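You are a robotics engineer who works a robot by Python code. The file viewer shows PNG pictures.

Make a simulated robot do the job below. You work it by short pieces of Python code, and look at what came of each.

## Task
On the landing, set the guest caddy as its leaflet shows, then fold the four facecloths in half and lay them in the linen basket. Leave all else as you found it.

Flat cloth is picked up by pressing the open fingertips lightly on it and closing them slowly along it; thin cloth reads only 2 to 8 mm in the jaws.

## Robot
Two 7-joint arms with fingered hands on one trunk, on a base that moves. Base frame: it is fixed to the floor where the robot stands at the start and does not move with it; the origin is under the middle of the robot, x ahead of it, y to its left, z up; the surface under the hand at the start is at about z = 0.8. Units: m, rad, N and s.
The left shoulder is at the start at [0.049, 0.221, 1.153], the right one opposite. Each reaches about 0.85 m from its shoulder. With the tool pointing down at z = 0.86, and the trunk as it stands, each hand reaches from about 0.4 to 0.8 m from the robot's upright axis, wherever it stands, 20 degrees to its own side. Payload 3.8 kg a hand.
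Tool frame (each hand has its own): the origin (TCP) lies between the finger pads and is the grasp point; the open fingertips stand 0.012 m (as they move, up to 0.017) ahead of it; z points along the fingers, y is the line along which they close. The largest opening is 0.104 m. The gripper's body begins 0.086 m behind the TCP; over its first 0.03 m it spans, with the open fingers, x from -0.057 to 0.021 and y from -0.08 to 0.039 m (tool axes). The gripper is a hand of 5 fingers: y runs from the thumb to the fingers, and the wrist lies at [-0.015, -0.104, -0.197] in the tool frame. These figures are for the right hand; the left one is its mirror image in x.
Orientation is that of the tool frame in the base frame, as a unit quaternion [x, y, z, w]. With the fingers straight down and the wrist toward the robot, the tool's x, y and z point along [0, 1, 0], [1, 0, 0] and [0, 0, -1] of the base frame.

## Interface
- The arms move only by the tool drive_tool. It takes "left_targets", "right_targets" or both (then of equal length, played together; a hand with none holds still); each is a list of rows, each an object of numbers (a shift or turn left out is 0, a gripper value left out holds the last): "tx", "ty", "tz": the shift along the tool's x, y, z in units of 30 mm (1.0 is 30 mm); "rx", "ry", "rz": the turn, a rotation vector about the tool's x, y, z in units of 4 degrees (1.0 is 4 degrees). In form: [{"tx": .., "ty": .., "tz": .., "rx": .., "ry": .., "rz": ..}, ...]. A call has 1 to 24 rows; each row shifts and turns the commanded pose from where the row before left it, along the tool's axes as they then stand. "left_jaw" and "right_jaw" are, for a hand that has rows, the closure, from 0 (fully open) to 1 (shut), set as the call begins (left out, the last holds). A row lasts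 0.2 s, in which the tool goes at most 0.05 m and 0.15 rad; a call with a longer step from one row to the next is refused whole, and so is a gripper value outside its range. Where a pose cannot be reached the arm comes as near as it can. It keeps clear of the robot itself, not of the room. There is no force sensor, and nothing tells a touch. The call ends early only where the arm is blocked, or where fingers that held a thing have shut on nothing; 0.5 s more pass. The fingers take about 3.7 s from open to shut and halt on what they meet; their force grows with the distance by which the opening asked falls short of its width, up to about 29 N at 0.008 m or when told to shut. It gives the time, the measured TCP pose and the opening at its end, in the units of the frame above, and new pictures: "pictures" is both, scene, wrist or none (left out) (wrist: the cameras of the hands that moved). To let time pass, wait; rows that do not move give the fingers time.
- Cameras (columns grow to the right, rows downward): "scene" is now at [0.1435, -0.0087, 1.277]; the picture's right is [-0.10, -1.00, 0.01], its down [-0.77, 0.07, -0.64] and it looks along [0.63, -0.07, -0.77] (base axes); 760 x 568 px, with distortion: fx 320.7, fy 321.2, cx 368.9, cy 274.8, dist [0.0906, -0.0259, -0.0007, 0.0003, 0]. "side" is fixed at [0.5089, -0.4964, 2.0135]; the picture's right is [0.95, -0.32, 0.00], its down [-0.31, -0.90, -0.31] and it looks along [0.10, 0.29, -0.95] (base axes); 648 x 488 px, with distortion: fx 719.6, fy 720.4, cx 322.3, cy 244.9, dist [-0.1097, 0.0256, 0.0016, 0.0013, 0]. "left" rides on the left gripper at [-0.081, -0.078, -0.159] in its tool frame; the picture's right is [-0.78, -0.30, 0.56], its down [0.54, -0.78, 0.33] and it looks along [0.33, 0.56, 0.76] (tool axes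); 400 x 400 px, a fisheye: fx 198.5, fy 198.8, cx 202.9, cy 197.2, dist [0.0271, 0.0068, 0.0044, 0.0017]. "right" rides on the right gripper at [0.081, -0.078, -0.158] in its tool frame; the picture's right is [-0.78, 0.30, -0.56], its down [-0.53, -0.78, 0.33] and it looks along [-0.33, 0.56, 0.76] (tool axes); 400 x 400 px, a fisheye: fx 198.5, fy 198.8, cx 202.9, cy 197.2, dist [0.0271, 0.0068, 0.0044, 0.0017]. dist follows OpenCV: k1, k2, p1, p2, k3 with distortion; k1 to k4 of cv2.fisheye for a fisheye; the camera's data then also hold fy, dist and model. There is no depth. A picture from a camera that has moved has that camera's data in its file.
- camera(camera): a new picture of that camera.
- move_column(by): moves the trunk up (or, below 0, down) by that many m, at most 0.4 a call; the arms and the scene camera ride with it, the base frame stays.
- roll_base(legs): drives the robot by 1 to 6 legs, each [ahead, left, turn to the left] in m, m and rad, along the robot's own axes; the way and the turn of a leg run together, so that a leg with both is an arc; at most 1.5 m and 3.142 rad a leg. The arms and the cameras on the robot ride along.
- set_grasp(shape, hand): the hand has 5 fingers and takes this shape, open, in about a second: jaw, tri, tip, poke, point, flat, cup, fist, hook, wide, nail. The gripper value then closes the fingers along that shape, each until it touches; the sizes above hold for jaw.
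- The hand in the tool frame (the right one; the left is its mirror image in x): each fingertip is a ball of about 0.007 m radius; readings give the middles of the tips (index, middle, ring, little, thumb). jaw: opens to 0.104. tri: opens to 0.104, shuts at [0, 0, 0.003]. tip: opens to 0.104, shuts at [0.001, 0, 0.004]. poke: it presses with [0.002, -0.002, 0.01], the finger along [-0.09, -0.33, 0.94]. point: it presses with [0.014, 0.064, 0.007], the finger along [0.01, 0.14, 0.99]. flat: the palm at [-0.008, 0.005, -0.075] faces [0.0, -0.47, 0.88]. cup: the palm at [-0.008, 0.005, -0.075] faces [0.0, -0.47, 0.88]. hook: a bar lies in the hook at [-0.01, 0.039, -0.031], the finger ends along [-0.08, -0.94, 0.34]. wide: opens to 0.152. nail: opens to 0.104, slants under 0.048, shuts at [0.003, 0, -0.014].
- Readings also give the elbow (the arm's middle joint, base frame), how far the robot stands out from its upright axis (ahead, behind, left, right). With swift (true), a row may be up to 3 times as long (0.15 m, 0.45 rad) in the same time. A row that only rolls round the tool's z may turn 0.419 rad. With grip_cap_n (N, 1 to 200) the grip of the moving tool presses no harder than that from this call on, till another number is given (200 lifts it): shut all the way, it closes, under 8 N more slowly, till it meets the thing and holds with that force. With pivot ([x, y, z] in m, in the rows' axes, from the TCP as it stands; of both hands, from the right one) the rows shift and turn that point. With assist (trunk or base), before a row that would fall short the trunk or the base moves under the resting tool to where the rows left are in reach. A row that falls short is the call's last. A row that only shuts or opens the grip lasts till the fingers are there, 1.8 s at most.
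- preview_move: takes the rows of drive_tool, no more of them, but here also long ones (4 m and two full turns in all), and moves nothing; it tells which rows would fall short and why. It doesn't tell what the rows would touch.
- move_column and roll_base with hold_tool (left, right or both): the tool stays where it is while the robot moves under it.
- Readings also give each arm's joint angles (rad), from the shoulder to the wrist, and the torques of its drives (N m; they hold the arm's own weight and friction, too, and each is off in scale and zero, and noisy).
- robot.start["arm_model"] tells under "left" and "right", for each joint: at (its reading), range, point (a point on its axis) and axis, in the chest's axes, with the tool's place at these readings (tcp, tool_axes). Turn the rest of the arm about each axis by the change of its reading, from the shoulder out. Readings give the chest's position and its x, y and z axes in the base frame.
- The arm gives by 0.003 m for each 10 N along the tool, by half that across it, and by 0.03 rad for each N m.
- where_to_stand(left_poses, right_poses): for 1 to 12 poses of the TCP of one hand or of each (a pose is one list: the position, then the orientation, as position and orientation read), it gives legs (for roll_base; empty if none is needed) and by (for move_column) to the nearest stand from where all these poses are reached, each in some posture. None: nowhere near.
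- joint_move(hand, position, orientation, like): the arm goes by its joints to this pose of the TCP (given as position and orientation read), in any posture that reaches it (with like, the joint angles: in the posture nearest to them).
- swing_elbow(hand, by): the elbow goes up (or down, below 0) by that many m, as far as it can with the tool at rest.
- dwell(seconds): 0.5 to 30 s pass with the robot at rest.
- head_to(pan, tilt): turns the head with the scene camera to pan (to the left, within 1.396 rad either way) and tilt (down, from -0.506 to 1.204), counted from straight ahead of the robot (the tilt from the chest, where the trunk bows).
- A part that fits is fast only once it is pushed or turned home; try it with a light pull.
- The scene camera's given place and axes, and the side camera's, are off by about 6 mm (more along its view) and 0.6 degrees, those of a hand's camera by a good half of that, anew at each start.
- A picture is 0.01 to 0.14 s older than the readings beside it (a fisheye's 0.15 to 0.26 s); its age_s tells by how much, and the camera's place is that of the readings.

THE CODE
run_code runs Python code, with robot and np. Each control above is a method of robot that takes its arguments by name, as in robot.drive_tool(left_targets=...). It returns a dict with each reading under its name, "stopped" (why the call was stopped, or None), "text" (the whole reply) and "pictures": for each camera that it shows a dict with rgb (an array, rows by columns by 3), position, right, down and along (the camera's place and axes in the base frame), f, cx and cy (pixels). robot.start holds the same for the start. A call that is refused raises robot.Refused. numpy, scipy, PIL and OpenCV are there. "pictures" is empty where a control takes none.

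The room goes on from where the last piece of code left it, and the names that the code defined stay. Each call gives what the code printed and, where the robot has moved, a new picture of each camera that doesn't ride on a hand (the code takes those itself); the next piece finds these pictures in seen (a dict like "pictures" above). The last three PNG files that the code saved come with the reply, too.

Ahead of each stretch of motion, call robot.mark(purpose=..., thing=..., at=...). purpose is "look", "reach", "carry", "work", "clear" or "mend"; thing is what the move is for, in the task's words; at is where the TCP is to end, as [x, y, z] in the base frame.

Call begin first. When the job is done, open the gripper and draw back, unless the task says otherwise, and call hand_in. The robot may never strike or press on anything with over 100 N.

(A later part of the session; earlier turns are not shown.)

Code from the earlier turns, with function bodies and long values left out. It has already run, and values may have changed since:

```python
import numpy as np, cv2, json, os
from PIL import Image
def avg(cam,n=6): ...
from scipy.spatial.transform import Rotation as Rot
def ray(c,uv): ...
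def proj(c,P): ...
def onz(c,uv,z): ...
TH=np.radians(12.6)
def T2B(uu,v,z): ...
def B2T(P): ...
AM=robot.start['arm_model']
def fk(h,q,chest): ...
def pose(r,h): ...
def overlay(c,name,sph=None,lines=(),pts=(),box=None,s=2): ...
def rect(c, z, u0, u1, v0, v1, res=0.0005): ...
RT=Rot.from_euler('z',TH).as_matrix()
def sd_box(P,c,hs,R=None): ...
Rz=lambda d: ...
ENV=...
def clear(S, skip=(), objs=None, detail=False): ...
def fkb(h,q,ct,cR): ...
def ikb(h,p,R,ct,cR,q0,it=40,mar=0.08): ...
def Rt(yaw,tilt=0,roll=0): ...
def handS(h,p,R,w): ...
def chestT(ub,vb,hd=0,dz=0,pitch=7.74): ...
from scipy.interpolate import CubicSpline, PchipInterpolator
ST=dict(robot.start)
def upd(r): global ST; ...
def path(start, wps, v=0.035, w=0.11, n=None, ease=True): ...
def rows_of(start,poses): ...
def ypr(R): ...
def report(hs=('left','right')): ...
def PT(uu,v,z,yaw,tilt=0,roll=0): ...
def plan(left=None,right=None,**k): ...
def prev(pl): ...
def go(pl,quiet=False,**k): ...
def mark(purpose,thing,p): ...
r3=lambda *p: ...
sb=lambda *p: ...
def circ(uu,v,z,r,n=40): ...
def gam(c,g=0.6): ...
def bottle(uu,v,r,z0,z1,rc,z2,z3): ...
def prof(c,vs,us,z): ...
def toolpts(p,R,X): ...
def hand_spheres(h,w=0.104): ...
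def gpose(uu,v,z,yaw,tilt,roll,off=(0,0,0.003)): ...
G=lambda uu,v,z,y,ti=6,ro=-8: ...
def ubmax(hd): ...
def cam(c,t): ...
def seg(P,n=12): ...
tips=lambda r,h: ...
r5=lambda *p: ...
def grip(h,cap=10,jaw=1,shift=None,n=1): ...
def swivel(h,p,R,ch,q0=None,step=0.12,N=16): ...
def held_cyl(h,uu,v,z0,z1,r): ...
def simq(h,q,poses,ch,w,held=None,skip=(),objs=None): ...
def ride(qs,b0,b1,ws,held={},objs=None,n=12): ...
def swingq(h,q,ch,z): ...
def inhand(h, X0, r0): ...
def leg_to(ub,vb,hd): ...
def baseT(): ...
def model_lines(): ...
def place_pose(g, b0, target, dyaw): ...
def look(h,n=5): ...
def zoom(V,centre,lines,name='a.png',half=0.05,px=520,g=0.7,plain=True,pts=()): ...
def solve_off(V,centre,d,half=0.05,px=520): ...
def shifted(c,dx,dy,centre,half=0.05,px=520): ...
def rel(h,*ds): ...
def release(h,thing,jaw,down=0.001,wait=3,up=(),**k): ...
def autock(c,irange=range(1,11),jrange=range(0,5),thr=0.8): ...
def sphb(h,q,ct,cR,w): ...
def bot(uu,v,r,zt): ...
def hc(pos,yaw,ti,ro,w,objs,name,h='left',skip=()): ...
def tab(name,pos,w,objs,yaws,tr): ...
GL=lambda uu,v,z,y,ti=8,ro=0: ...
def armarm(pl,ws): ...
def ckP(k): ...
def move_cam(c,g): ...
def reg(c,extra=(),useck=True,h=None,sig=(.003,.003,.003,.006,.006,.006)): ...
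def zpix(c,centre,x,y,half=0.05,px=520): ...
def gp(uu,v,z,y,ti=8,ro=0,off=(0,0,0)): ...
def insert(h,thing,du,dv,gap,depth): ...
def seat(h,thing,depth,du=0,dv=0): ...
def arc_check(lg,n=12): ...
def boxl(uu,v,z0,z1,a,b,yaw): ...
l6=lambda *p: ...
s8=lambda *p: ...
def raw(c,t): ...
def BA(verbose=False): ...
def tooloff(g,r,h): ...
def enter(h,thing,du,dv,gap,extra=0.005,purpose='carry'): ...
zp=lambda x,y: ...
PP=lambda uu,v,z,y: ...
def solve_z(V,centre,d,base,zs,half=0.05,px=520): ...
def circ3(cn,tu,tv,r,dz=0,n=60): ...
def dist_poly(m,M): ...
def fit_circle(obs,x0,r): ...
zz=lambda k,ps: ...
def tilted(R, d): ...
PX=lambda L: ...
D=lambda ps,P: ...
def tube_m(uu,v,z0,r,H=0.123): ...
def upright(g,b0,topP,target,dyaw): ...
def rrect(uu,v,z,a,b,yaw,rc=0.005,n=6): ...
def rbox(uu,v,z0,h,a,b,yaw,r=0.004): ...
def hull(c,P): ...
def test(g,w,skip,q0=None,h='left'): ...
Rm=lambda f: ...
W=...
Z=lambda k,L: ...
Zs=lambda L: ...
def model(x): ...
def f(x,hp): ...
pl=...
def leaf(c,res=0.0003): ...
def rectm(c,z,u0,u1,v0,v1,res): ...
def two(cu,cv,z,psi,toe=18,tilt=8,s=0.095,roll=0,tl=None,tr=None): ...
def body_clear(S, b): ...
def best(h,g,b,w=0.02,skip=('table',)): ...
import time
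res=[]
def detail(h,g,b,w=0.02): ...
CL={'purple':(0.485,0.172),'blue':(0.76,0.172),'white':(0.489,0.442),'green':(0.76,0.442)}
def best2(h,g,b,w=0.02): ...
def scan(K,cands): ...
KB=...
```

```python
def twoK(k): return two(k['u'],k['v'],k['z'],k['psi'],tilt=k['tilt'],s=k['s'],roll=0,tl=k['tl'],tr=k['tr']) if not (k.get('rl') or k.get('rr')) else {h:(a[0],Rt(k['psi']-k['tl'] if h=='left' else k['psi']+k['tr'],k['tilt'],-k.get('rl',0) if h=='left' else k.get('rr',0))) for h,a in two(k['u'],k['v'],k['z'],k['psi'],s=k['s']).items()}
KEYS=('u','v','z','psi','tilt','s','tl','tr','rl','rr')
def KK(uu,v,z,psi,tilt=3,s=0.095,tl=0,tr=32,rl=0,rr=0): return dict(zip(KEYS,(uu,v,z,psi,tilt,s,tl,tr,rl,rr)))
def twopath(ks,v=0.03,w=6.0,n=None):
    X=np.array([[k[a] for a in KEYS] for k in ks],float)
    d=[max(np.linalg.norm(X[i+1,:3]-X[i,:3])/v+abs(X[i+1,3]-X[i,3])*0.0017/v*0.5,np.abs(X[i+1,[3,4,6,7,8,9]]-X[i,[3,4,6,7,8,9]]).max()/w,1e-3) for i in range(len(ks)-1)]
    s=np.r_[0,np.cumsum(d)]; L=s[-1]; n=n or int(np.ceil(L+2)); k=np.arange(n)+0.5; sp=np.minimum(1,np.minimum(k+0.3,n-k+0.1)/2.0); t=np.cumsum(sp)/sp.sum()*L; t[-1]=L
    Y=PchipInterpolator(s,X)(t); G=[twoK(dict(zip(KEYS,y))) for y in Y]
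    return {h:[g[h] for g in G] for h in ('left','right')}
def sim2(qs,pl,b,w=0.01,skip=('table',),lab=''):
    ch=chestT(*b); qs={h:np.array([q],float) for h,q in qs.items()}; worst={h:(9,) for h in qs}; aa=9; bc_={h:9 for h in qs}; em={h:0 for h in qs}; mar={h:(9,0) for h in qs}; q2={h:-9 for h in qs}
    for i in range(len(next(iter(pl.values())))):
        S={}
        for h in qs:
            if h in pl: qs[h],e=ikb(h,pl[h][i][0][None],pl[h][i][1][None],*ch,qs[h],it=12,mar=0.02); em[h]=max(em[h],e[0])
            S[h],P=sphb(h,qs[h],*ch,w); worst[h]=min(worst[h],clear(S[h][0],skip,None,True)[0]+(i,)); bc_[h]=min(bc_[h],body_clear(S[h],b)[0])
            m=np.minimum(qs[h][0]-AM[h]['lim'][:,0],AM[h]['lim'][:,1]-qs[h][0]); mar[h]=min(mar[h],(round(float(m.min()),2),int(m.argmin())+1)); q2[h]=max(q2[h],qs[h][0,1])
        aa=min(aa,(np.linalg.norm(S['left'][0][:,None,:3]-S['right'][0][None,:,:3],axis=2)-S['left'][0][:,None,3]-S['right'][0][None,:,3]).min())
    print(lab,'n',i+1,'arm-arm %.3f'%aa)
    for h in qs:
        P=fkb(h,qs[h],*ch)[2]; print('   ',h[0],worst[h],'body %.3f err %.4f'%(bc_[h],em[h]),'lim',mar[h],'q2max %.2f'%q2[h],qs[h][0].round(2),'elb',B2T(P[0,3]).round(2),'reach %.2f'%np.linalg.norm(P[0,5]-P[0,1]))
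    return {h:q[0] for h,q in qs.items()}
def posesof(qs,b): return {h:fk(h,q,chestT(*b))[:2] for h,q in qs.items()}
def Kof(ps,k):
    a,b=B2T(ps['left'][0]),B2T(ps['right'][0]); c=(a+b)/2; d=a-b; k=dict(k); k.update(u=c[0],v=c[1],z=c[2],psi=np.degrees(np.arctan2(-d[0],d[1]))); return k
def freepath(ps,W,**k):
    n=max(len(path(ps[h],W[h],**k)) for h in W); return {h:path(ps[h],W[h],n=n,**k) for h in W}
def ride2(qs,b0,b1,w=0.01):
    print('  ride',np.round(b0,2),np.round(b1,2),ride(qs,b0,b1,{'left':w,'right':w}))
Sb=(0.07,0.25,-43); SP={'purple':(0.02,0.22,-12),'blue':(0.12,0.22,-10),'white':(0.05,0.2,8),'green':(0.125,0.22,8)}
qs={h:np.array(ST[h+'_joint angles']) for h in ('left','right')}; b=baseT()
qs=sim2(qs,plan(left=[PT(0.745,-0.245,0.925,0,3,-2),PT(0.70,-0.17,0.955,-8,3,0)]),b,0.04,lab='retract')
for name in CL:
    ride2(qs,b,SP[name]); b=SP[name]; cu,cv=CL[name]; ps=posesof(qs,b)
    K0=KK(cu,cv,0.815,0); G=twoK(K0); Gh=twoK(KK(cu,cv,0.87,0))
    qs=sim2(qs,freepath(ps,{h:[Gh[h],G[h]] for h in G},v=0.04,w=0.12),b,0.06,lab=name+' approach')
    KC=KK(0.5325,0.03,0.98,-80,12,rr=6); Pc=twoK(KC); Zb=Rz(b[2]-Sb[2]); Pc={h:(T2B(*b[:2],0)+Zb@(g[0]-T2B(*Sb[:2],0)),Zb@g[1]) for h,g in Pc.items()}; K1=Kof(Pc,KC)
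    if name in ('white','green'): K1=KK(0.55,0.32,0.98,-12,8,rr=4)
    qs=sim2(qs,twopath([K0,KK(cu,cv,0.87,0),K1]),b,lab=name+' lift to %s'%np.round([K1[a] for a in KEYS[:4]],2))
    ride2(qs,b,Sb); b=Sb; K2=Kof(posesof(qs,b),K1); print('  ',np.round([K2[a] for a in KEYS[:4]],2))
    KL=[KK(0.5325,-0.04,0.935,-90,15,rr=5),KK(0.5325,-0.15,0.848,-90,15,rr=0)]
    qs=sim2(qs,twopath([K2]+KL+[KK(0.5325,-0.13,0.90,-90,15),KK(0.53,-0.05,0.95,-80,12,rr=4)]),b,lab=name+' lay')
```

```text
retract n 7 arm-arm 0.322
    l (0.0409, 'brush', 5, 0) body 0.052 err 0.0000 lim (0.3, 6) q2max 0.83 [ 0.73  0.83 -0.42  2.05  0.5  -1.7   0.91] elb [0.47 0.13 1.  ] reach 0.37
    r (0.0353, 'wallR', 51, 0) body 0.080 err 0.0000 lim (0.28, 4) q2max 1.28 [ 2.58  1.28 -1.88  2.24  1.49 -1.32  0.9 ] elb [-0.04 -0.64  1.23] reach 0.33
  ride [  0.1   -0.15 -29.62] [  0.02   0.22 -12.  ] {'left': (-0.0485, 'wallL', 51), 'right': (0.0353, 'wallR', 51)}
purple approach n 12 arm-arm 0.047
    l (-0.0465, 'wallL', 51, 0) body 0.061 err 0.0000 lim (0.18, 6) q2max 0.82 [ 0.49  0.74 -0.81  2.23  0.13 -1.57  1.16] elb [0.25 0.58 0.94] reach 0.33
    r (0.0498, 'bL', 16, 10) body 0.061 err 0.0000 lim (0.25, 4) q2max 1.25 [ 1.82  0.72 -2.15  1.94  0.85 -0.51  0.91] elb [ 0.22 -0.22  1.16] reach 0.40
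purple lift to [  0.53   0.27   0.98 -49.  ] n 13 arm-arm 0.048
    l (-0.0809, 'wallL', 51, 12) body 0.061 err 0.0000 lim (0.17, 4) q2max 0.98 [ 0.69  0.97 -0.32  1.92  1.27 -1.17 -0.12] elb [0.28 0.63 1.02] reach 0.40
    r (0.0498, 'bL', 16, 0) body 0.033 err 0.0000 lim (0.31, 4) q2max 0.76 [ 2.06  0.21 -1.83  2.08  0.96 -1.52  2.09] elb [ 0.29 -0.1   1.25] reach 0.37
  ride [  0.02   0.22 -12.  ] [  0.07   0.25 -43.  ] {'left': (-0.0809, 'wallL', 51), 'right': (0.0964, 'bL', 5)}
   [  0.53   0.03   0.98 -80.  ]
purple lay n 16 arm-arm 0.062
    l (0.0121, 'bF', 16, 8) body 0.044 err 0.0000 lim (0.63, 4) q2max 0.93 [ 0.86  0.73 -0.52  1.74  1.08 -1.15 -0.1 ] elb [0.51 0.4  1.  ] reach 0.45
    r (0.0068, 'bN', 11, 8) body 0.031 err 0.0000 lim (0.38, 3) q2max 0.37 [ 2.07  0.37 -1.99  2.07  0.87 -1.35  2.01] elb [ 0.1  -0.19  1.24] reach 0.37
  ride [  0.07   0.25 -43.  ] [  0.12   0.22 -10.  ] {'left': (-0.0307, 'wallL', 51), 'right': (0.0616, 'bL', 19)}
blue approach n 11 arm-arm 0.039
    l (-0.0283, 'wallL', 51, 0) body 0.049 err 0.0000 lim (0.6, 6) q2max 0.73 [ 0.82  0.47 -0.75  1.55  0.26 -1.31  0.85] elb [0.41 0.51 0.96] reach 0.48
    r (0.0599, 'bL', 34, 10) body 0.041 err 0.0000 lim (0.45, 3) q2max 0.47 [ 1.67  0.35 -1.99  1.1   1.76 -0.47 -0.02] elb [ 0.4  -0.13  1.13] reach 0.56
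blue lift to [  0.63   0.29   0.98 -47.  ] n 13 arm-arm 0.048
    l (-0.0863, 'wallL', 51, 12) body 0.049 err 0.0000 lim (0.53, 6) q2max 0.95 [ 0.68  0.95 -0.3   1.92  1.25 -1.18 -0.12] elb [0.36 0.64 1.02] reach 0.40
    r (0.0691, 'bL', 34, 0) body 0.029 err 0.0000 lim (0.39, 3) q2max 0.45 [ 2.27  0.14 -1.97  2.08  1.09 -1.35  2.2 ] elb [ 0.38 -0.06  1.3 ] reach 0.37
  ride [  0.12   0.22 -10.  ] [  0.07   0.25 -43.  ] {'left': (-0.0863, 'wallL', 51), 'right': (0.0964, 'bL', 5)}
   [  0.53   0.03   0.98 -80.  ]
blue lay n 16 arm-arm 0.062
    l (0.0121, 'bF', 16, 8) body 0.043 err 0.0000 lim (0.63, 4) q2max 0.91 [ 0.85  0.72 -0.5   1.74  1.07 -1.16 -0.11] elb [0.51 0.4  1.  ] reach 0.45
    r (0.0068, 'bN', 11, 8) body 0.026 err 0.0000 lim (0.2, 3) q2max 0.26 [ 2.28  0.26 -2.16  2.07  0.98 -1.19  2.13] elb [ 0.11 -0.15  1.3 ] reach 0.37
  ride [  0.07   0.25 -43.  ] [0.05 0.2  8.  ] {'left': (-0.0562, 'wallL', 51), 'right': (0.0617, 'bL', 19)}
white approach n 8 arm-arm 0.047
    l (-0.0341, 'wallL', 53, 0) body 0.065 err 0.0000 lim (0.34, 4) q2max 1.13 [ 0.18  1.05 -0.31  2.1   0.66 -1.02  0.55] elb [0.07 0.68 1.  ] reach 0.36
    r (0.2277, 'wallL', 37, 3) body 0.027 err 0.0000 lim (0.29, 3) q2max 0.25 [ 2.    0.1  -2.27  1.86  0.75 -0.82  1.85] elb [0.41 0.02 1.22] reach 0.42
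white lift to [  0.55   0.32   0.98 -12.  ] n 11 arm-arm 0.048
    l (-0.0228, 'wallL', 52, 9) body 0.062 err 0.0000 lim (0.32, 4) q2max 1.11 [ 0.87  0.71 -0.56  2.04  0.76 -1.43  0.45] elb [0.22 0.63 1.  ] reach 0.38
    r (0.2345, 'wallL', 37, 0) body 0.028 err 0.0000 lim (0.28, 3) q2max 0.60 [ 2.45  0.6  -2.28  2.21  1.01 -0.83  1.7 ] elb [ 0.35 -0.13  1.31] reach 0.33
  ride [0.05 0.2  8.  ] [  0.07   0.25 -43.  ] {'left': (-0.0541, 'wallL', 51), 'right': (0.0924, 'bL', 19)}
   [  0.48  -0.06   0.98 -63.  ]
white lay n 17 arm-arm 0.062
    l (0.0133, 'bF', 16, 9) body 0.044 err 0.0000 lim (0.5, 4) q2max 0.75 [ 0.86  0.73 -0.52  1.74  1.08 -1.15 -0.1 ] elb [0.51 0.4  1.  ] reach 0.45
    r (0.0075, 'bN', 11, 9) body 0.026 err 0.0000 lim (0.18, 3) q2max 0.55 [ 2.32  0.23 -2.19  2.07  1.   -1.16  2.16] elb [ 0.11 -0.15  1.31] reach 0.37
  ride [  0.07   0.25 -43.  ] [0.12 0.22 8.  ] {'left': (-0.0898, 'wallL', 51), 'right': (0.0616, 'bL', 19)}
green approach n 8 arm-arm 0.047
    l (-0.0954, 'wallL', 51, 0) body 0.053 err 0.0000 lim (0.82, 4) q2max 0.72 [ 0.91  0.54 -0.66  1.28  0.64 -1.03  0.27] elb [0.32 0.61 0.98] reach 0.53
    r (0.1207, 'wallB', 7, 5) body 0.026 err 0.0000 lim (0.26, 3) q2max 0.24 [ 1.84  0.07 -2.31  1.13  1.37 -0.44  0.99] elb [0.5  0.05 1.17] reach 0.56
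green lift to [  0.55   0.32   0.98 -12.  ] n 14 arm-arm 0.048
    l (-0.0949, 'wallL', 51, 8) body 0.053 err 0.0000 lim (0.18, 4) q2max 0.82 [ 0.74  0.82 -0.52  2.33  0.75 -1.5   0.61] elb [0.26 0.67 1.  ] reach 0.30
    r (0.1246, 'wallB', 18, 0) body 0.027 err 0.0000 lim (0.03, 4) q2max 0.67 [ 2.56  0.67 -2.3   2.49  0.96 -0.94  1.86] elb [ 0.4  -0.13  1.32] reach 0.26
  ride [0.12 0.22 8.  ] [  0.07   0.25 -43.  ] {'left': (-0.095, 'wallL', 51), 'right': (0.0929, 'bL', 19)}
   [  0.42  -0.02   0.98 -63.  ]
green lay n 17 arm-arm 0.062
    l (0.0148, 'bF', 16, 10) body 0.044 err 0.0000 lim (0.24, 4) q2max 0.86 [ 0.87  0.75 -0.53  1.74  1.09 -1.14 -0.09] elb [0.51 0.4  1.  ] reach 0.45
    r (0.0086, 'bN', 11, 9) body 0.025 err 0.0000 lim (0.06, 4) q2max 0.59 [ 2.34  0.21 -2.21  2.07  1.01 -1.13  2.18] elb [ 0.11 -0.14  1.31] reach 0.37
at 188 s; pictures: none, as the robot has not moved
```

```python
CH0=chestT(0,0,0)   # body-relative work: base at the table frame's origin
R0m=np.array([[0,1,0],[1,0,0],[0,0,-1.]]).T
def Rtb(y,t,r): return Rot.from_euler('ZXY',np.c_[y+np.degrees(TH),r,-t],degrees=True).as_matrix()@R0m
def relK(K,b):  # K (n,10) in table frame -> body-relative
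    K=K.copy(); d=K[:,:2]-b[:,:2]; a=np.radians(b[:,2]); K[:,0]=d[:,0]*np.cos(a)+d[:,1]*np.sin(a); K[:,1]=-d[:,0]*np.sin(a)+d[:,1]*np.cos(a); K[:,3]-=b[:,2]; return K
def Kposes(K):
    a=np.radians(K[:,3]); n=np.c_[-np.sin(a),np.cos(a),0*a]*K[:,5:6]
    return {'left':((K[:,:3]+n)@RT.T,Rtb(K[:,3]-K[:,6],K[:,4],-K[:,8])),'right':((K[:,:3]-n)@RT.T,Rtb(K[:,3]+K[:,7],K[:,4],K[:,9]))}
def toW(S,b):
    P=S[...,:3]@RT; a=np.radians(b[:,2])[:,None]; X=np.stack([b[:,0:1]+P[...,0]*np.cos(a)-P[...,1]*np.sin(a),b[:,1:2]+P[...,0]*np.sin(a)+P[...,1]*np.cos(a),P[...,2]],-1); return X
EK=('wallB','wallL','leaflet','wallR')
def score(qs,b,log,lab):
    o=[]
    for h,q in qs.items():
        S,P=sphb(h,q,*CH0,0.02); S=S[:,[0,5,19]+list(range(34,58))]; X=toW(S,b); r=S[...,3]
        d=np.min([(ENV[k](X)-r).min(1) for k in EK],0)
        d=np.minimum(d,(ENV['table'](X[:,-17:])-r[:,-17:]).min(1)+0.01)
        d=np.minimum(d,(sd_box(X[:,-17:],(0.533,-0.1125,0.84),(0.148,0.093,0.036))-r[:,-17:]).min(1)+0.01)
        bd=body_clear(S,(0,0,0))+0.015; lim=AM[h]['lim']; m=np.minimum(q-lim[:,0],lim[:,1]-q).min(1)*0.2; s2=(1.5-q[:,1])*0.2; rc=0.635-np.linalg.norm(P[:,5]-P[:,1],axis=1)
        for nm,val in (('env',d),('body',bd),('lim',m),('q2',s2),('reach',rc)): o.append(val); log.append((val,lab+' '+h[0]+' '+nm))
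    return np.min(o,0)
def segK(qs,A,B,b,log,lab,n=5):
    sc=9
    for t in np.linspace(0,1,n+1)[1:]:
        G=Kposes(A*(1-t)+B*t)
        for h in qs: qs[h],e=ikb(h,*G[h],*CH0,qs[h],it=5,mar=0.0); sc=np.minimum(sc,0.06-10*e); log.append((0.06-10*e,lab+' '+h[0]+' ik'))
        sc=np.minimum(sc,score(qs,b,log,lab))
    return sc
def arcb(b0,b1,t):
    th=np.radians(b1[:,2]-b0[:,2])+1e-6; D=(b1[:,0]-b0[:,0])+1j*(b1[:,1]-b0[:,1]); P=D*(np.exp(1j*th*t)-1)/(np.exp(1j*th)-1)
    return np.c_[b0[:,0]+P.real,b0[:,1]+P.imag,b0[:,2]+np.degrees(th)*t]
def basecl(b):
    a=np.radians(b[:,2]); tr=0.322-(b[:,0]+0.159*np.cos(a)+0.122*np.abs(np.sin(a)))
    o=[tr+0.022]
    for P in ((0.365,0.565),(0.27,0.625)):
        d=np.array(P)-b[:,:2]; Q=np.c_[d[:,0]*np.cos(a)+d[:,1]*np.sin(a),-d[:,0]*np.sin(a)+d[:,1]*np.cos(a),0*a]
        o.append(sd_box(Q,(-0.04,0,0),(0.15,0.15,1))-0.15-0.03)
    return np.min(o,0)
def rideK(qs,b0,b1,log,lab,n=5):
    sc=9
    for t in np.linspace(0,1,n+1)[1:]:
        b=arcb(b0,b1,t); bcx=basecl(b); log.append((bcx,lab+' base')); sc=np.minimum(sc,np.minimum(bcx,score(qs,b,log,lab)))
    return sc
KA=lambda k,n:np.tile([k[a] for a in KEYS],(n,1)).astype(float)
def Krel(X,z,tilt,rr): K=KA(KK(0,0,z,0,tilt,rr=rr),len(X)); K[:,0]=X[:,0]; K[:,1]=X[:,1]; K[:,3]=X[:,2]; return K
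KL=[KK(0.5325,-0.04,0.935,-90,15,rr=5),KK(0.5325,-0.15,0.848,-90,15,rr=0),KK(0.5325,-0.13,0.905,-90,15)]
def cycle(X,name,q0,K0rel,b0,first=False):
    # X: pick stand(3), basket stand(3), ready rel(3), carry rel(3)
    n=len(X); log=[]; qs={h:np.tile(q,(n,1)) if np.ndim(q)==1 else q.copy() for h,q in q0.items()}; bp,bb=X[:,:3],X[:,3:6]; cu,cv=CL[name]; b0=np.tile(b0,(n,1))
    A=np.tile(K0rel,(n,1)); sc=9
    if not first:
        Rd=Krel(X[:,6:9],0.93,6,2); sc=segK(qs,A,Rd,b0,log,'retreat'); sc=np.minimum(sc,rideK(qs,b0,bp,log,'ride out')); A=Rd
    Kp=relK(KA(KK(cu,cv,0.815,0),n),bp); sc=np.minimum(sc,segK(qs,A,Kp,bp,log,'approach',6))
    Kc=Krel(X[:,9:12],0.965,8,4); Kl=Kp.copy(); Kl[:,2]=0.9; sc=np.minimum(sc,segK(qs,Kp,Kl,bp,log,'lift',1)); sc=np.minimum(sc,segK(qs,Kl,Kc,bp,log,'lift',3)); sc=np.minimum(sc,rideK(qs,bp,bb,log,'ride in')); B=Kc
    for i,k in enumerate(KL): K=relK(KA(k,n),bb); sc=np.minimum(sc,segK(qs,B,K,bb,log,'lay%d'%i,5 if i==0 else 2)); B=K
    # the hanging cloth must be left of the basket before the lay
    a=np.radians(bb[:,2]); vR=bb[:,1]+(Kc[:,0]+0.12*np.sin(np.radians(Kc[:,3])))*np.sin(a)+(Kc[:,1]-0.12*np.cos(np.radians(Kc[:,3])))*np.cos(a); sc=np.minimum(sc,vR+0.06); log.append((vR+0.06,'cloth left'))
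    cost=np.linalg.norm(bp[:,:2]-bb[:,:2],axis=1)+np.linalg.norm(bp[:,:2]-b0[:,:2],axis=1)*(not first)+0.004*np.abs(bp[:,2]-bb[:,2])+np.linalg.norm(Kc[:,:2]-Kp[:,:2],axis=1)+np.linalg.norm(Kc[:,:2]-B[:,:2],axis=1)+0.002*(np.abs(Kc[:,3]-Kp[:,3])+np.abs(Kc[:,3]-B[:,3]))+(not first)*(np.linalg.norm(A[:,:2]-Kp[:,:2],axis=1)+np.linalg.norm(A[:,:2]-K0rel[:2],axis=1))
    return sc,cost,log,qs,B
def cem(name,q0,K0rel,b0,mu,sd,it=7,N=140,first=False,cap=0.035):
    mu=np.array(mu,float); sd=np.array(sd,float); rng=np.random.default_rng(0); bestx=mu
    for k in range(it):
        X=mu+sd*rng.standard_normal((N,len(mu))); X[0]=bestx; X[1]=mu; sc,cost,log,qs,B=cycle(X,name,q0,K0rel,b0,first); J=np.minimum(sc,cap)-0.02*cost; o=np.argsort(-J)[:N//8]; mu=X[o].mean(0); sd=0.55*sd+0.55*X[o].std(0); bestx=X[o[0]]
    i=o[0]; D={}
    for val,l in log: D[l]=min(D.get(l,9),float(val[i]))
    print(name,bestx.round(2),'score %.3f cost %.2f'%(sc[i],cost[i]),[(l,round(x,3)) for l,x in sorted(D.items(),key=lambda a:a[1])[:5]]); print('   q',{h:q[i].round(2).tolist() for h,q in qs.items()})
    return bestx,{h:q[i] for h,q in qs.items()},B[i]
# a ready posture to start from
Kst=np.array([KK(0.47,0.05,0.93,0,6)[a] for a in KEYS]); G=Kposes(Kst[None]); Q0={}
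for h in G:
    Q=swivel(h,G[h][0][0],G[h][1][0],CH0,step=0.08,N=25); P=fkb(h,Q,*CH0)[2]; o=np.argsort(P[:,3,2]); Q0[h]=(Q[o],B2T(P[o,3])); print(h,[(q.round(2).tolist(),e.round(2).tolist()) for q,e in zip(Q[o][::5],B2T(P[o,3])[::5])])
```

```text
left [([0.32, -0.01, -0.21, 2.32, -0.12, -1.76, 0.15], [0.13, 0.21, 0.87]), ([0.26, -0.31, -0.12, 2.32, -0.33, -1.7, -0.13], [0.12, 0.13, 0.88]), ([0.58, 0.65, -0.53, 2.32, 0.35, -1.68, 0.79], [0.18, 0.39, 0.95]), ([0.97, 0.96, -0.95, 2.32, 0.58, -1.51, 1.12], [0.2, 0.45, 1.04]), ([1.48, 1.06, -1.47, 2.32, 0.7, -1.36, 1.33], [0.21, 0.46, 1.12]), ([2.01, 1.02, -2.01, 2.32, 0.79, -1.19, 1.52], [0.22, 0.46, 1.19])]
right [([0.38, -0.12, -0.26, 2.19, 0.15, -1.73, -0.21], [0.15, -0.18, 0.88]), ([0.48, 0.16, -0.39, 2.19, 0.36, -1.66, 0.06], [0.17, -0.26, 0.89]), ([0.75, 0.59, -0.69, 2.19, 0.64, -1.44, 0.45], [0.22, -0.37, 0.96]), ([1.18, 0.84, -1.15, 2.19, 0.81, -1.2, 0.73], [0.24, -0.42, 1.06]), ([1.69, 0.89, -1.67, 2.19, 0.9, -0.97, 0.95], [0.26, -0.43, 1.15]), ([2.17, 0.77, -2.17, 2.19, 0.94, -0.72, 1.21], [0.26, -0.41, 1.24])]
at 188 s; pictures: none, as the robot has not moved
```

```python
pick=lambda h,z:Q0[h][0][np.argmin(np.abs(Q0[h][1][:,2]-z))]
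t0=time.time(); PLAN={}
q={'left':pick('left',0.95),'right':pick('right',1.08)}; Kr=Kst; b=np.array((0.0,0.1,0))
x,q,Kr=cem('purple',q,Kr,b,[0.02,0.16,-10,0.06,0.22,-40,0.47,0.05,0,0.47,0.08,-15],[0.04,0.05,10,0.03,0.04,8,0.03,0.04,10,0.03,0.04,10],first=True); PLAN['purple']=x; print(time.time()-t0)
x,q,Kr=cem('blue',q,Kr,x[3:6],[0.11,0.16,-10,0.06,0.22,-40,0.5,0.05,-15,0.5,0.08,-15],[0.03,0.05,10,0.03,0.04,8,0.03,0.04,10,0.03,0.04,10]); PLAN['blue']=x; print(time.time()-t0)
```

```text
purple [ -0.08   0.14 -10.57   0.06   0.28 -44.38   0.4    0.15   9.39   0.47   0.08 -30.97] score 0.039 cost 0.71 [('lift r lim', 0.039), ('ride in r lim', 0.039), ('cloth left', 0.04), ('lay0 r lim', 0.041), ('ride in l env', 0.043)]
   q {'left': [1.06, 0.34, -0.55, 1.11, 1.1, -1.04, -0.55], 'right': [1.37, 0.45, -1.46, 1.82, 0.36, -1.61, 1.55]}
1.3276042938232422
blue [  0.12   0.14 -10.9    0.1    0.3  -35.48   0.55   0.02 -33.01   0.54   0.09 -31.51] score 0.033 cost 1.09 [('ride in base', 0.033), ('lay0 r lim', 0.033), ('lay1 l reach', 0.035), ('lay1 l body', 0.037), ('lay2 l body', 0.04)]
   q {'left': [1.14, 0.09, -0.68, 0.99, 1.04, -0.99, -0.53], 'right': [1.49, 0.83, -1.61, 2.12, 0.44, -1.61, 1.72]}
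3.1392719745635986
at 188 s; pictures: none, as the robot has not moved
```

```python
x,q,Kr=cem('white',q,Kr,x[3:6],[0.02,0.14,12,0.06,0.22,-40,0.5,0.08,-10,0.5,0.1,-10],[0.04,0.05,10,0.03,0.04,8,0.03,0.04,10,0.03,0.04,10],it=9); PLAN['white']=x
x,q,Kr=cem('green',q,Kr,x[3:6],[0.11,0.16,12,0.06,0.22,-40,0.53,0.05,-5,0.53,0.05,-5],[0.02,0.05,10,0.03,0.04,8,0.03,0.04,10,0.03,0.04,10],it=9); PLAN['green']=x
```

```text
white [  0.01   0.06  28.26   0.07   0.25 -37.     0.56  -0.01  -4.78   0.56   0.1  -40.02] score 0.019 cost 1.17 [('lift l env', 0.019), ('approach l env', 0.019), ('ride in l env', 0.019), ('lay0 r lim', 0.023), ('cloth left', 0.025)]
   q {'left': [1.07, 0.3, -0.65, 1.17, 1.13, -1.04, -0.53], 'right': [1.58, 0.59, -1.7, 2.03, 0.51, -1.69, 1.84]}
green [  0.11   0.11  14.32   0.03   0.22 -29.44   0.57   0.04   8.56   0.59   0.06 -63.76] score 0.017 cost 1.07 [('lay1 l reach', 0.017), ('lift l env', 0.019), ('approach l env', 0.019), ('lay2 l reach', 0.029), ('ride out r env', 0.029)]
   q {'left': [1.23, 0.1, -0.64, 0.79, 1.23, -1.05, -0.82], 'right': [1.91, 0.49, -2.03, 1.97, 0.77, -1.59, 2.1]}
at 188 s; pictures: none, as the robot has not moved
```

```python
qs={h:np.array(ST[h+'_joint angles']) for h in ('left','right')}; b=baseT(); SPp=(-0.02,0.15,-12)
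plR=plan(left=[PT(0.745,-0.245,0.925,-2,3,-2),PT(0.69,-0.18,0.955,-14,3,0)])
qs=sim2(qs,plR,b,0.04,lab='retract'); ride2(qs,b,SPp); print(arc_check(leg_to(*SPp)),leg_to(*SPp))
for zt in (None,1.10):
    q=dict(qs)
    if zt: q['right']=swingq('right',q['right'],chestT(*SPp),1.14); print('swing',q['right'].round(2),B2T(fkb('right',q['right'][None],*chestT(*SPp))[2][0,3]))
    cu,cv=CL['purple']; ps=posesof(q,SPp); print({h:B2T(a[0]).round(3) for h,a in ps.items()})
    K0=KK(cu,cv,0.815,0); G=twoK(K0); Gh=twoK(KK(cu,cv,0.87,0))
    q=sim2(q,freepath(ps,{h:[Gh[h],G[h]] for h in G},v=0.04,w=0.12),SPp,0.06,lab='approach')
    Sb=(0.065,0.27,-42); Kc=KK(0.47,0.08,0.965,-25,8,rr=4)
    def absK(k,b): k=dict(k); d=Rz(b[2])[:2,:2]@np.array((k['u'],k['v'])); k.update(u=b[0]+d[0],v=b[1]+d[1],psi=k['psi']+b[2]); return k
    q=sim2(q,twopath([K0,KK(cu,cv,0.88,0),absK(Kc,SPp)]),SPp,lab='lift'); ride2(q,SPp,Sb)
    q=sim2(q,twopath([absK(Kc,Sb)]+KL),Sb,lab='lay')
```

```text
retract n 6 arm-arm 0.322
    l (0.0429, 'brush', 5, 0) body 0.052 err 0.0000 lim (0.34, 6) q2max 0.84 [ 0.72  0.84 -0.42  2.07  0.55 -1.65  0.85] elb [0.47 0.13 1.  ] reach 0.37
    r (0.0353, 'wallR', 51, 0) body 0.080 err 0.0000 lim (0.28, 4) q2max 1.28 [ 2.58  1.28 -1.88  2.24  1.49 -1.32  0.9 ] elb [-0.04 -0.64  1.23] reach 0.33
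  ride [  0.1   -0.15 -29.62] [ -0.02   0.15 -12.  ] {'left': (0.0201, 'wallL', 51), 'right': (0.0353, 'wallR', 51)}
[0.028 0.035 0.044 0.053 0.064 0.075 0.087 0.1   0.114 0.129 0.145 0.161] [-0.215, 0.2393, 0.3075]
{'left': array([0.556, 0.3  , 0.955]), 'right': array([ 0.376, -0.155,  1.151])}
approach n 13 arm-arm 0.048
    l (0.018, 'wallL', 51, 2) body 0.068 err 0.0000 lim (0.24, 4) q2max 0.89 [ 0.36  0.88 -0.57  2.19  0.27 -1.39  1.04] elb [0.19 0.55 0.96] reach 0.34
    r (0.0498, 'bL', 16, 11) body 0.047 err 0.0000 lim (0.28, 4) q2max 1.23 [ 1.8   0.44 -2.11  1.74  0.91 -0.53  0.99] elb [ 0.23 -0.23  1.16] reach 0.44
lift n 11 arm-arm 0.048
    l (0.0118, 'wallL', 51, 7) body 0.069 err 0.0000 lim (0.22, 4) q2max 0.90 [ 0.7   0.86 -0.44  2.15  0.88 -1.34  0.36] elb [0.25 0.54 1.  ] reach 0.35
    r (0.0498, 'bL', 16, 0) body 0.047 err 0.0000 lim (0.2, 4) q2max 0.62 [ 2.13  0.59 -1.96  2.31  0.9  -1.24  1.82] elb [ 0.19 -0.26  1.25] reach 0.31
  ride [ -0.02   0.15 -12.  ] [  0.06   0.27 -42.  ] {'left': (0.0165, 'wallL', 51), 'right': (0.0783, 'bL', 19)}
lay n 13 arm-arm 0.062
    l (0.0118, 'bF', 16, 9) body 0.038 err 0.0000 lim (0.42, 4) q2max 0.85 [ 1.07  0.36 -0.64  1.16  1.15 -1.01 -0.51] elb [0.49 0.3  1.01] reach 0.55
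    r (0.0067, 'bN', 11, 9) body 0.036 err 0.0000 lim (0.23, 4) q2max 0.54 [ 2.    0.37 -2.12  1.91  0.79 -1.37  2.04] elb [ 0.1  -0.17  1.22] reach 0.41
swing [ 1.44  1.13 -0.64  2.24  1.26 -1.69  0.83] [ 0.0692 -0.357   1.1383]
{'left': array([0.556, 0.3  , 0.955]), 'right': array([ 0.376, -0.155,  1.151])}
approach n 13 arm-arm 0.048
    l (0.018, 'wallL', 51, 2) body 0.068 err 0.0000 lim (0.24, 4) q2max 0.89 [ 0.36  0.88 -0.57  2.19  0.27 -1.39  1.04] elb [0.19 0.55 0.96] reach 0.34
    r (0.0498, 'bL', 16, 11) body 0.050 err 0.0000 lim (0.28, 4) q2max 1.08 [ 1.09  0.52 -1.27  1.74  0.77 -0.97  0.44] elb [ 0.18 -0.24  1.01] reach 0.44
lift n 11 arm-arm 0.048
    l (0.0118, 'wallL', 51, 7) body 0.069 err 0.0000 lim (0.22, 4) q2max 0.90 [ 0.7   0.86 -0.44  2.15  0.88 -1.34  0.36] elb [0.25 0.54 1.  ] reach 0.35
    r (0.0498, 'bL', 16, 0) body 0.051 err 0.0000 lim (0.2, 4) q2max 0.61 [ 1.19  0.59 -1.16  2.31  0.54 -1.71  1.3 ] elb [ 0.18 -0.26  1.04] reach 0.31
  ride [ -0.02   0.15 -12.  ] [  0.06   0.27 -42.  ] {'left': (0.0165, 'wallL', 51), 'right': (0.0783, 'bL', 19)}
lay n 13 arm-arm 0.062
    l (0.0118, 'bF', 16, 9) body 0.038 err 0.0000 lim (0.42, 4) q2max 0.85 [ 1.07  0.36 -0.64  1.16  1.15 -1.01 -0.51] elb [0.49 0.3  1.01] reach 0.55
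    r (0.0067, 'bN', 11, 9) body 0.039 err 0.0000 lim (0.08, 6) q2max 0.54 [ 1.22  0.49 -1.32  1.91  0.25 -1.7   1.48] elb [ 0.06 -0.17  1.03] reach 0.41
at 188 s; pictures: none, as the robot has not moved
```

```python
SPp=(-0.02,0.115,-9)
qs=sim2({h:np.array(ST[h+'_joint angles']) for h in ('left','right')},plR,baseT(),0.04); ride2(qs,baseT(),SPp); lg=leg_to(*SPp); print(arc_check(lg))
mark('clear','guest caddy',plR['left'][-1][0]); go(plR,left_jaw=0.42)
mark('reach','purple facecloth',T2B(0.485,0.267,0.815))
r=upd(robot.roll_base(legs=[lg])); report(); print(baseT())
```

```text
n 6 arm-arm 0.322
    l (0.0429, 'brush', 5, 0) body 0.052 err 0.0000 lim (0.34, 6) q2max 0.84 [ 0.72  0.84 -0.42  2.07  0.55 -1.65  0.85] elb [0.47 0.13 1.  ] reach 0.37
    r (0.0353, 'wallR', 51, 0) body 0.080 err 0.0000 lim (0.28, 4) q2max 1.28 [ 2.58  1.28 -1.88  2.24  1.49 -1.32  0.9 ] elb [-0.04 -0.64  1.23] reach 0.33
  ride [  0.1   -0.15 -29.62] [-0.02  0.12 -9.  ] {'left': (0.0433, 'leaflet', 37), 'right': (0.0353, 'wallR', 51)}
[0.028 0.035 0.044 0.054 0.064 0.076 0.088 0.102 0.116 0.132 0.148 0.166]
left uvz [ 0.69   -0.181   0.9552] yaw,tilt,roll [-13.7   3.4   0. ] w 0.0584 q [0.731, 0.838, -0.429, 2.066, 0.545, -1.651, 0.853] elbow [0.469 0.133 0.998]
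stopped None t 189.4 base [0.1257, -0.1245, -0.297] chest [0.1335, -0.1265, 1.157] [0.9466, -0.2926, -0.1357]
left uvz [0.549  0.2911 0.9554] yaw,tilt,roll [ 6.8  3.3 -0.1] w 0.0584 q [0.731, 0.838, -0.429, 2.065, 0.545, -1.653, 0.853] elbow [0.233 0.507 0.998]
right uvz [ 0.3885 -0.1721  1.1498] yaw,tilt,roll [-4.2  8.1  0.3] w 0.0393 q [2.58, 1.276, -1.881, 2.238, 1.489, -1.323, 0.902] elbow [ 0.027 -0.393  1.232]
stopped None t 192.1 base [-0.0483, 0.1044, 0.057] chest [-0.0354, 0.1078, 1.157] [0.9892, 0.057, -0.135]
(np.float64(-0.02436262519984246), np.float64(0.11242202850585824), np.float64(-9.334140567754309))
at 192 s; pictures: scene, side
```

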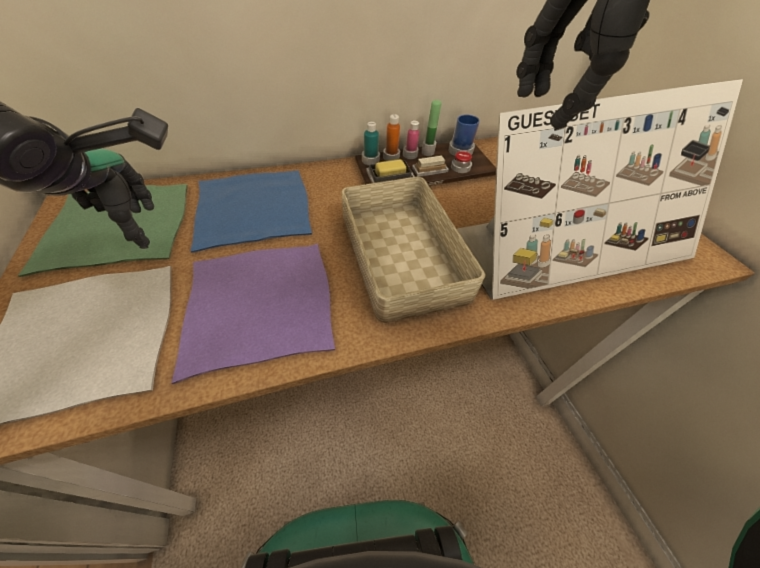

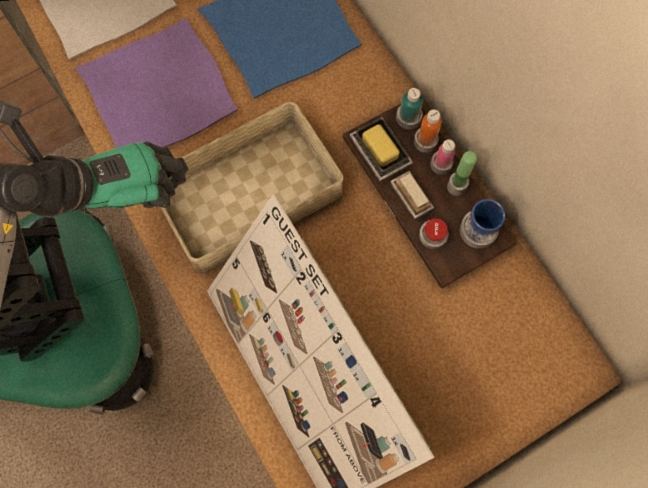

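```python
def topv(c,z,u0,u1,v0,v1,res=0.0007,g=0.8,step=0.05):
    im=rect(gam(c,g),z,u0,u1,v0,v1,res).copy()
    for a in np.arange(np.ceil(u0/step)*step,u1,step): y=int(round((u1-a)/res)); cv2.line(im,(0,y),(10,y),(0,255,255),1); cv2.putText(im,'%.0f'%(a*100),(12,y+4),0,0.4,(0,255,255),1)
    for a in np.arange(np.ceil(v0/step)*step,v1,step): x=int(round((v1-a)/res)); cv2.line(im,(x,0),(x,10),(0,255,255),1); cv2.putText(im,'%.0f'%(a*100),(x-8,22),0,0.4,(0,255,255),1)
    return im
SC=cam(avg('scene',8),'scene'); SC2,_=reg(SC); LH=cam(avg('left',6),'left'); CS0=SC2
Image.fromarray(np.hstack([topv(SC2,0.8065,0.30,0.95,0.0,0.66),topv(LH,0.8045,0.30,0.95,0.0,0.66)])).save('a.png')
overlay(gam(LH,0.8),'b.png',s=2.5)
```

```text
n 40 cam mm [-0.6 -0.3 -0. ] deg [-0.01  0.01 -0.01] rms 0.41
at 192 s; pictures: a.png, b.png
```

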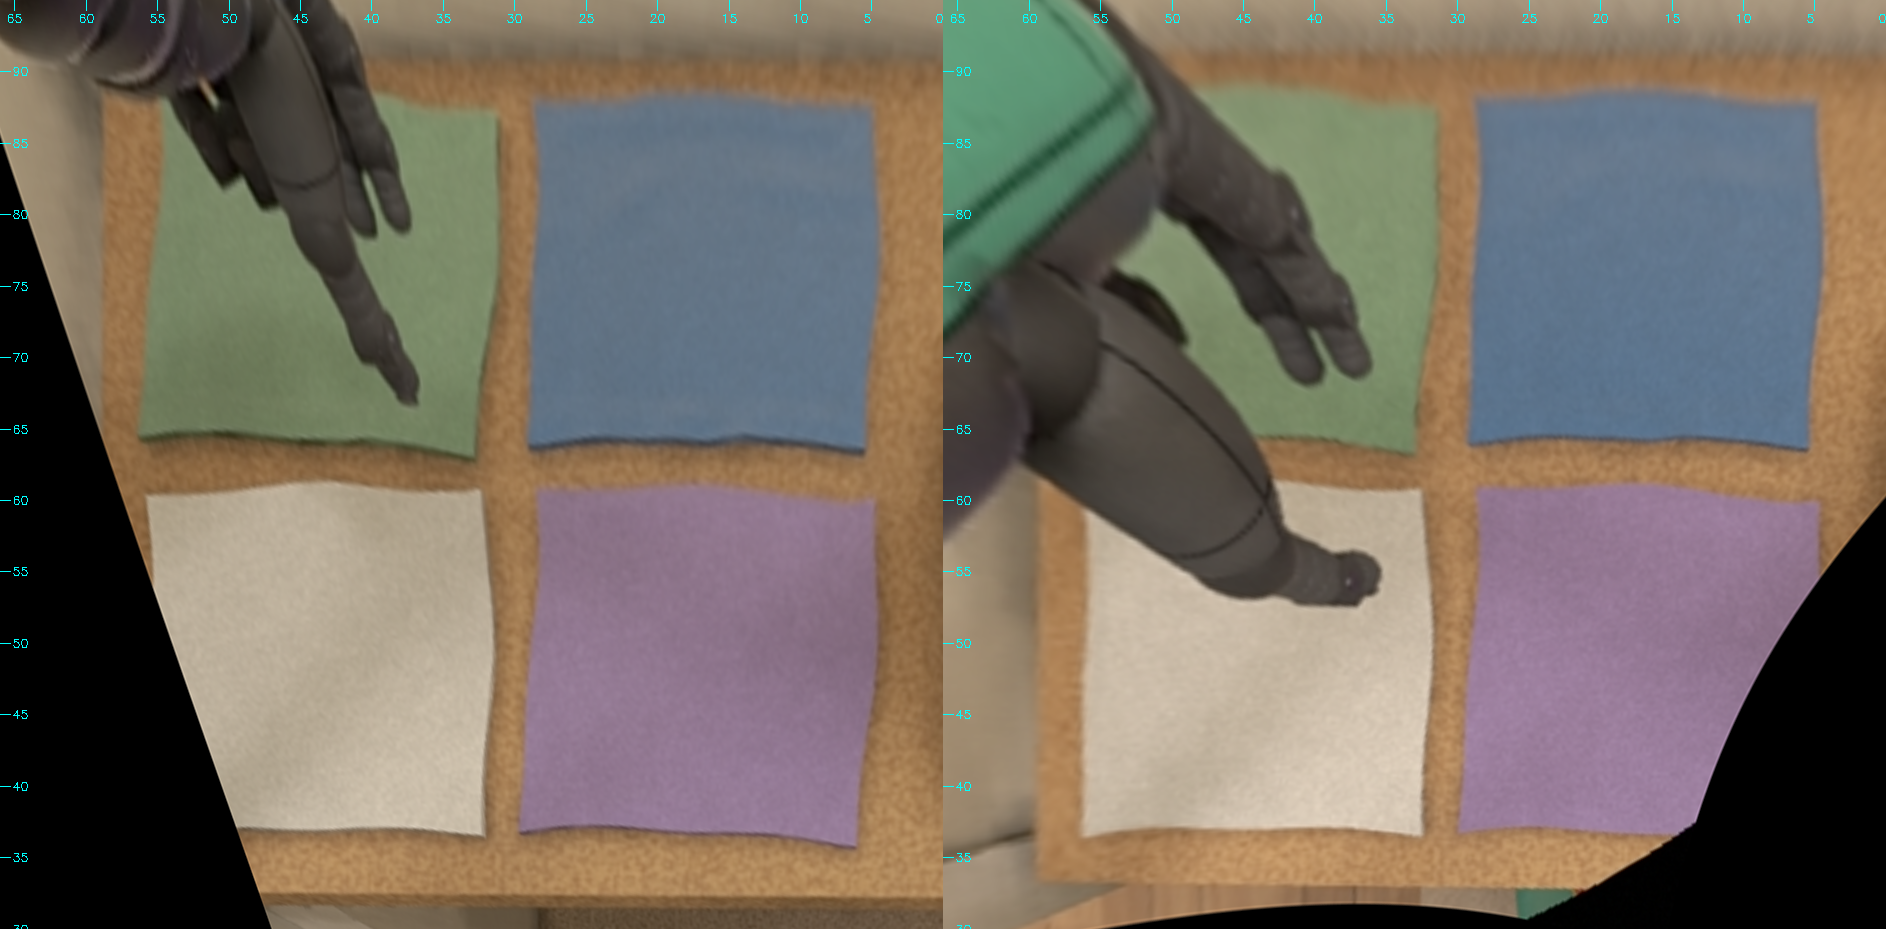

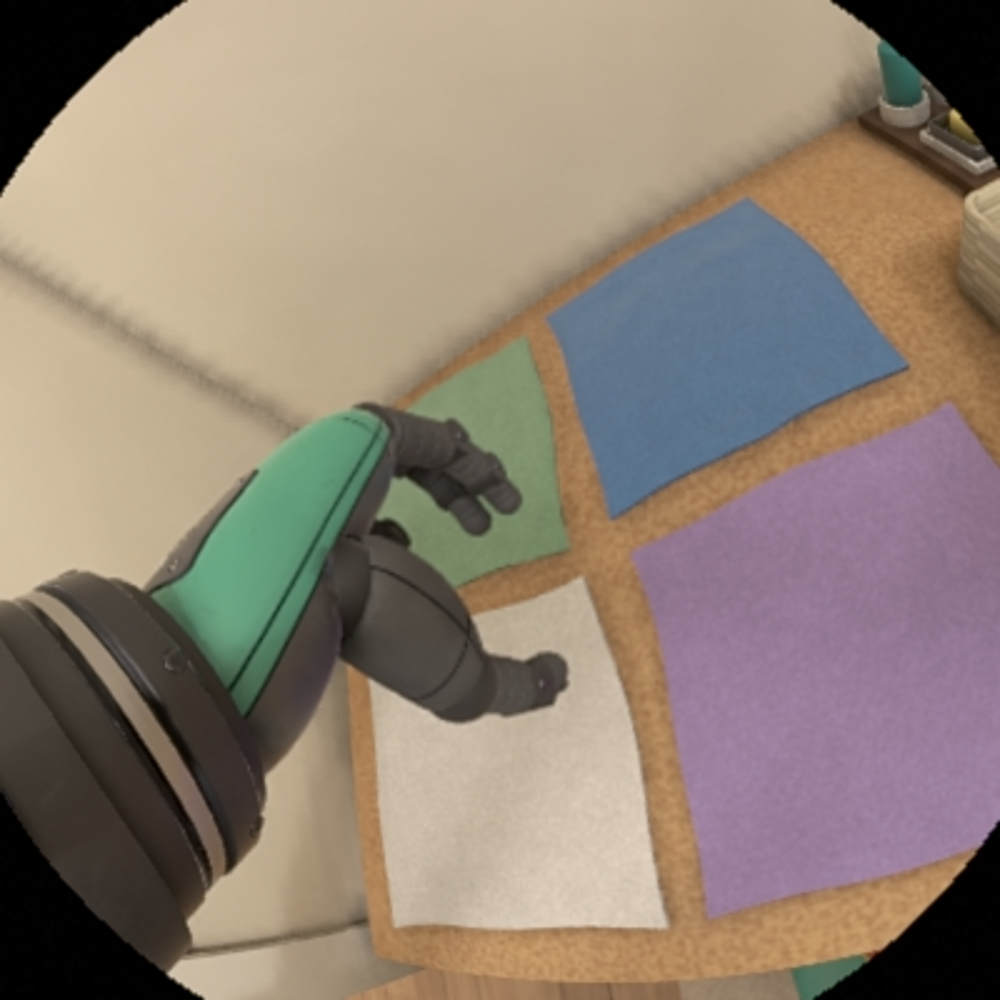

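```python
for px_ in ((0,255),(160,345),(315,428)):
    d=ray(LH,np.array(px_)/2.5); o=B2T(LH['position']); d=B2T(d); t=(0.925-o[0])/d[0]; print('corner',(o+t*d).round(3))
for px_ in ((200,952),(360,922),(310,1000),(365,950)):
    d=B2T(ray(LH,np.array(px_)/2.5)); t=(0.62-o[1])/d[1]; print('casing',(o+t*d).round(3))
CL={'purple':(0.4845,0.172,-2.6),'blue':(0.757,0.170,-1),'white':(0.4865,0.4405,0.3),'green':(0.759,0.437,-3.6)}
OFFS={'left':np.array((0.003,0.0,0.003)),'right':np.array((-0.002,-0.003,-0.001))}
def told(G): return {h:(g[0]-RT@OFFS[h],g[1]) for h,g in G.items()}
def toldpl(pl): return {h:[(g[0]-RT@OFFS[h],g[1]) for g in P] for h,P in pl.items()}
cu,cv,ps_=CL['purple']; K0=KK(cu,cv,0.8175,ps_,1.0)
G=told(twoK(dict(K0,z=0.826))); Gh=told(twoK(dict(K0,z=0.865))); P0={h:pose(ST,h) for h in G}
W={'left':[Gh['left'],G['left']],'right':[PT(0.45,-0.02,0.99,18,4,0),Gh['right'],G['right']]}
pl=freepath(P0,W,v=0.04,w=0.12); qs={h:np.array(ST[h+'_joint angles']) for h in G}; sim2(qs,pl,baseT(),0.05); prev(pl)
```

```text
Traceback (most recent call last):
  File "code159", line 2, in <module>
    d=ray(LH,np.array(px_)/2.5); o=B2T(LH['position']); d=B2T(d); t=(0.925-o[0])/d[0]; print('corner',(o+t*d).round(3))
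  File "code3", line 11, in ray
    if c['model']=='fisheye': n=cv2.fisheye.undistortPoints(p,Kof(c),np.array(c['dist'],float).reshape(4,1))
                                                              ~~~^^^
TypeError: Kof() missing 1 required positional argument: 'k'
at 192 s; pictures: none, as the robot has not moved
```

```python
Kfrom=Kof
def Kof(c): return np.array([[c['f'],0,c['cx']],[0,c.get('fy',c['f']),c['cy']],[0,0,1.]])
P_=T2B(0.5,0.2,0.8); print(B2T(onz(LH,proj(LH,P_),0.8)),B2T(onz(SC2,proj(SC2,P_),0.8)))
for px_ in ((0,255),(160,345),(315,428)):
    d=B2T(ray(LH,np.array(px_)/2.5)); o=B2T(LH['position']); t=(0.925-o[0])/d[0]; print('corner',(o+t*d).round(3))
for px_ in ((200,952),(360,922),(310,1000),(365,950)):
    d=B2T(ray(LH,np.array(px_)/2.5)); t=(0.62-o[1])/d[1]; print('casing',(o+t*d).round(3))
CL={'purple':(0.4845,0.172,-2.6),'blue':(0.757,0.170,-1),'white':(0.4865,0.4405,0.3),'green':(0.759,0.437,-3.6)}
OFFS={'left':np.array((0.003,0.0,0.003)),'right':np.array((-0.002,-0.003,-0.001))}
def told(G): return {h:(g[0]-RT@OFFS[h],g[1]) for h,g in G.items()}
def toldpl(pl): return {h:[(g[0]-RT@OFFS[h],g[1]) for g in P] for h,P in pl.items()}
cu,cv,ps_=CL['purple']; K0=KK(cu,cv,0.8175,ps_,1.0)
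G=told(twoK(dict(K0,z=0.826))); Gh=told(twoK(dict(K0,z=0.865))); P0={h:pose(ST,h) for h in G}
W={'left':[Gh['left'],G['left']],'right':[PT(0.45,-0.02,0.99,18,4,0),Gh['right'],G['right']]}
pl=freepath(P0,W,v=0.04,w=0.12); qs={h:np.array(ST[h+'_joint angles']) for h in G}; sim2(qs,pl,baseT(),0.05); prev(pl)
```

```text
[0.5 0.2 0.8] [0.5 0.2 0.8]
corner [0.925 0.631 1.278]
corner [0.925 0.624 1.068]
corner [0.925 0.615 0.842]
casing [0.36 0.62 0.95]
casing [0.361 0.62  0.795]
casing [0.301 0.62  0.86 ]
casing [0.332 0.62  0.794]
 n 13 arm-arm 0.041
    l (0.0489, 'wallL', 51, 2) body 0.068 err 0.0000 lim (0.29, 4) q2max 0.93 [ 0.36  0.92 -0.49  2.16  0.42 -1.33  0.89] elb [0.16 0.53 0.98] reach 0.35
    r (0.0533, 'bL', 16, 12) body 0.043 err 0.0000 lim (0.27, 4) q2max 1.24 [ 1.83  0.38 -2.09  1.74  0.94 -0.65  1.1 ] elb [ 0.25 -0.24  1.17] reach 0.45
every row is in reach
at 192 s; pictures: scene, side
```

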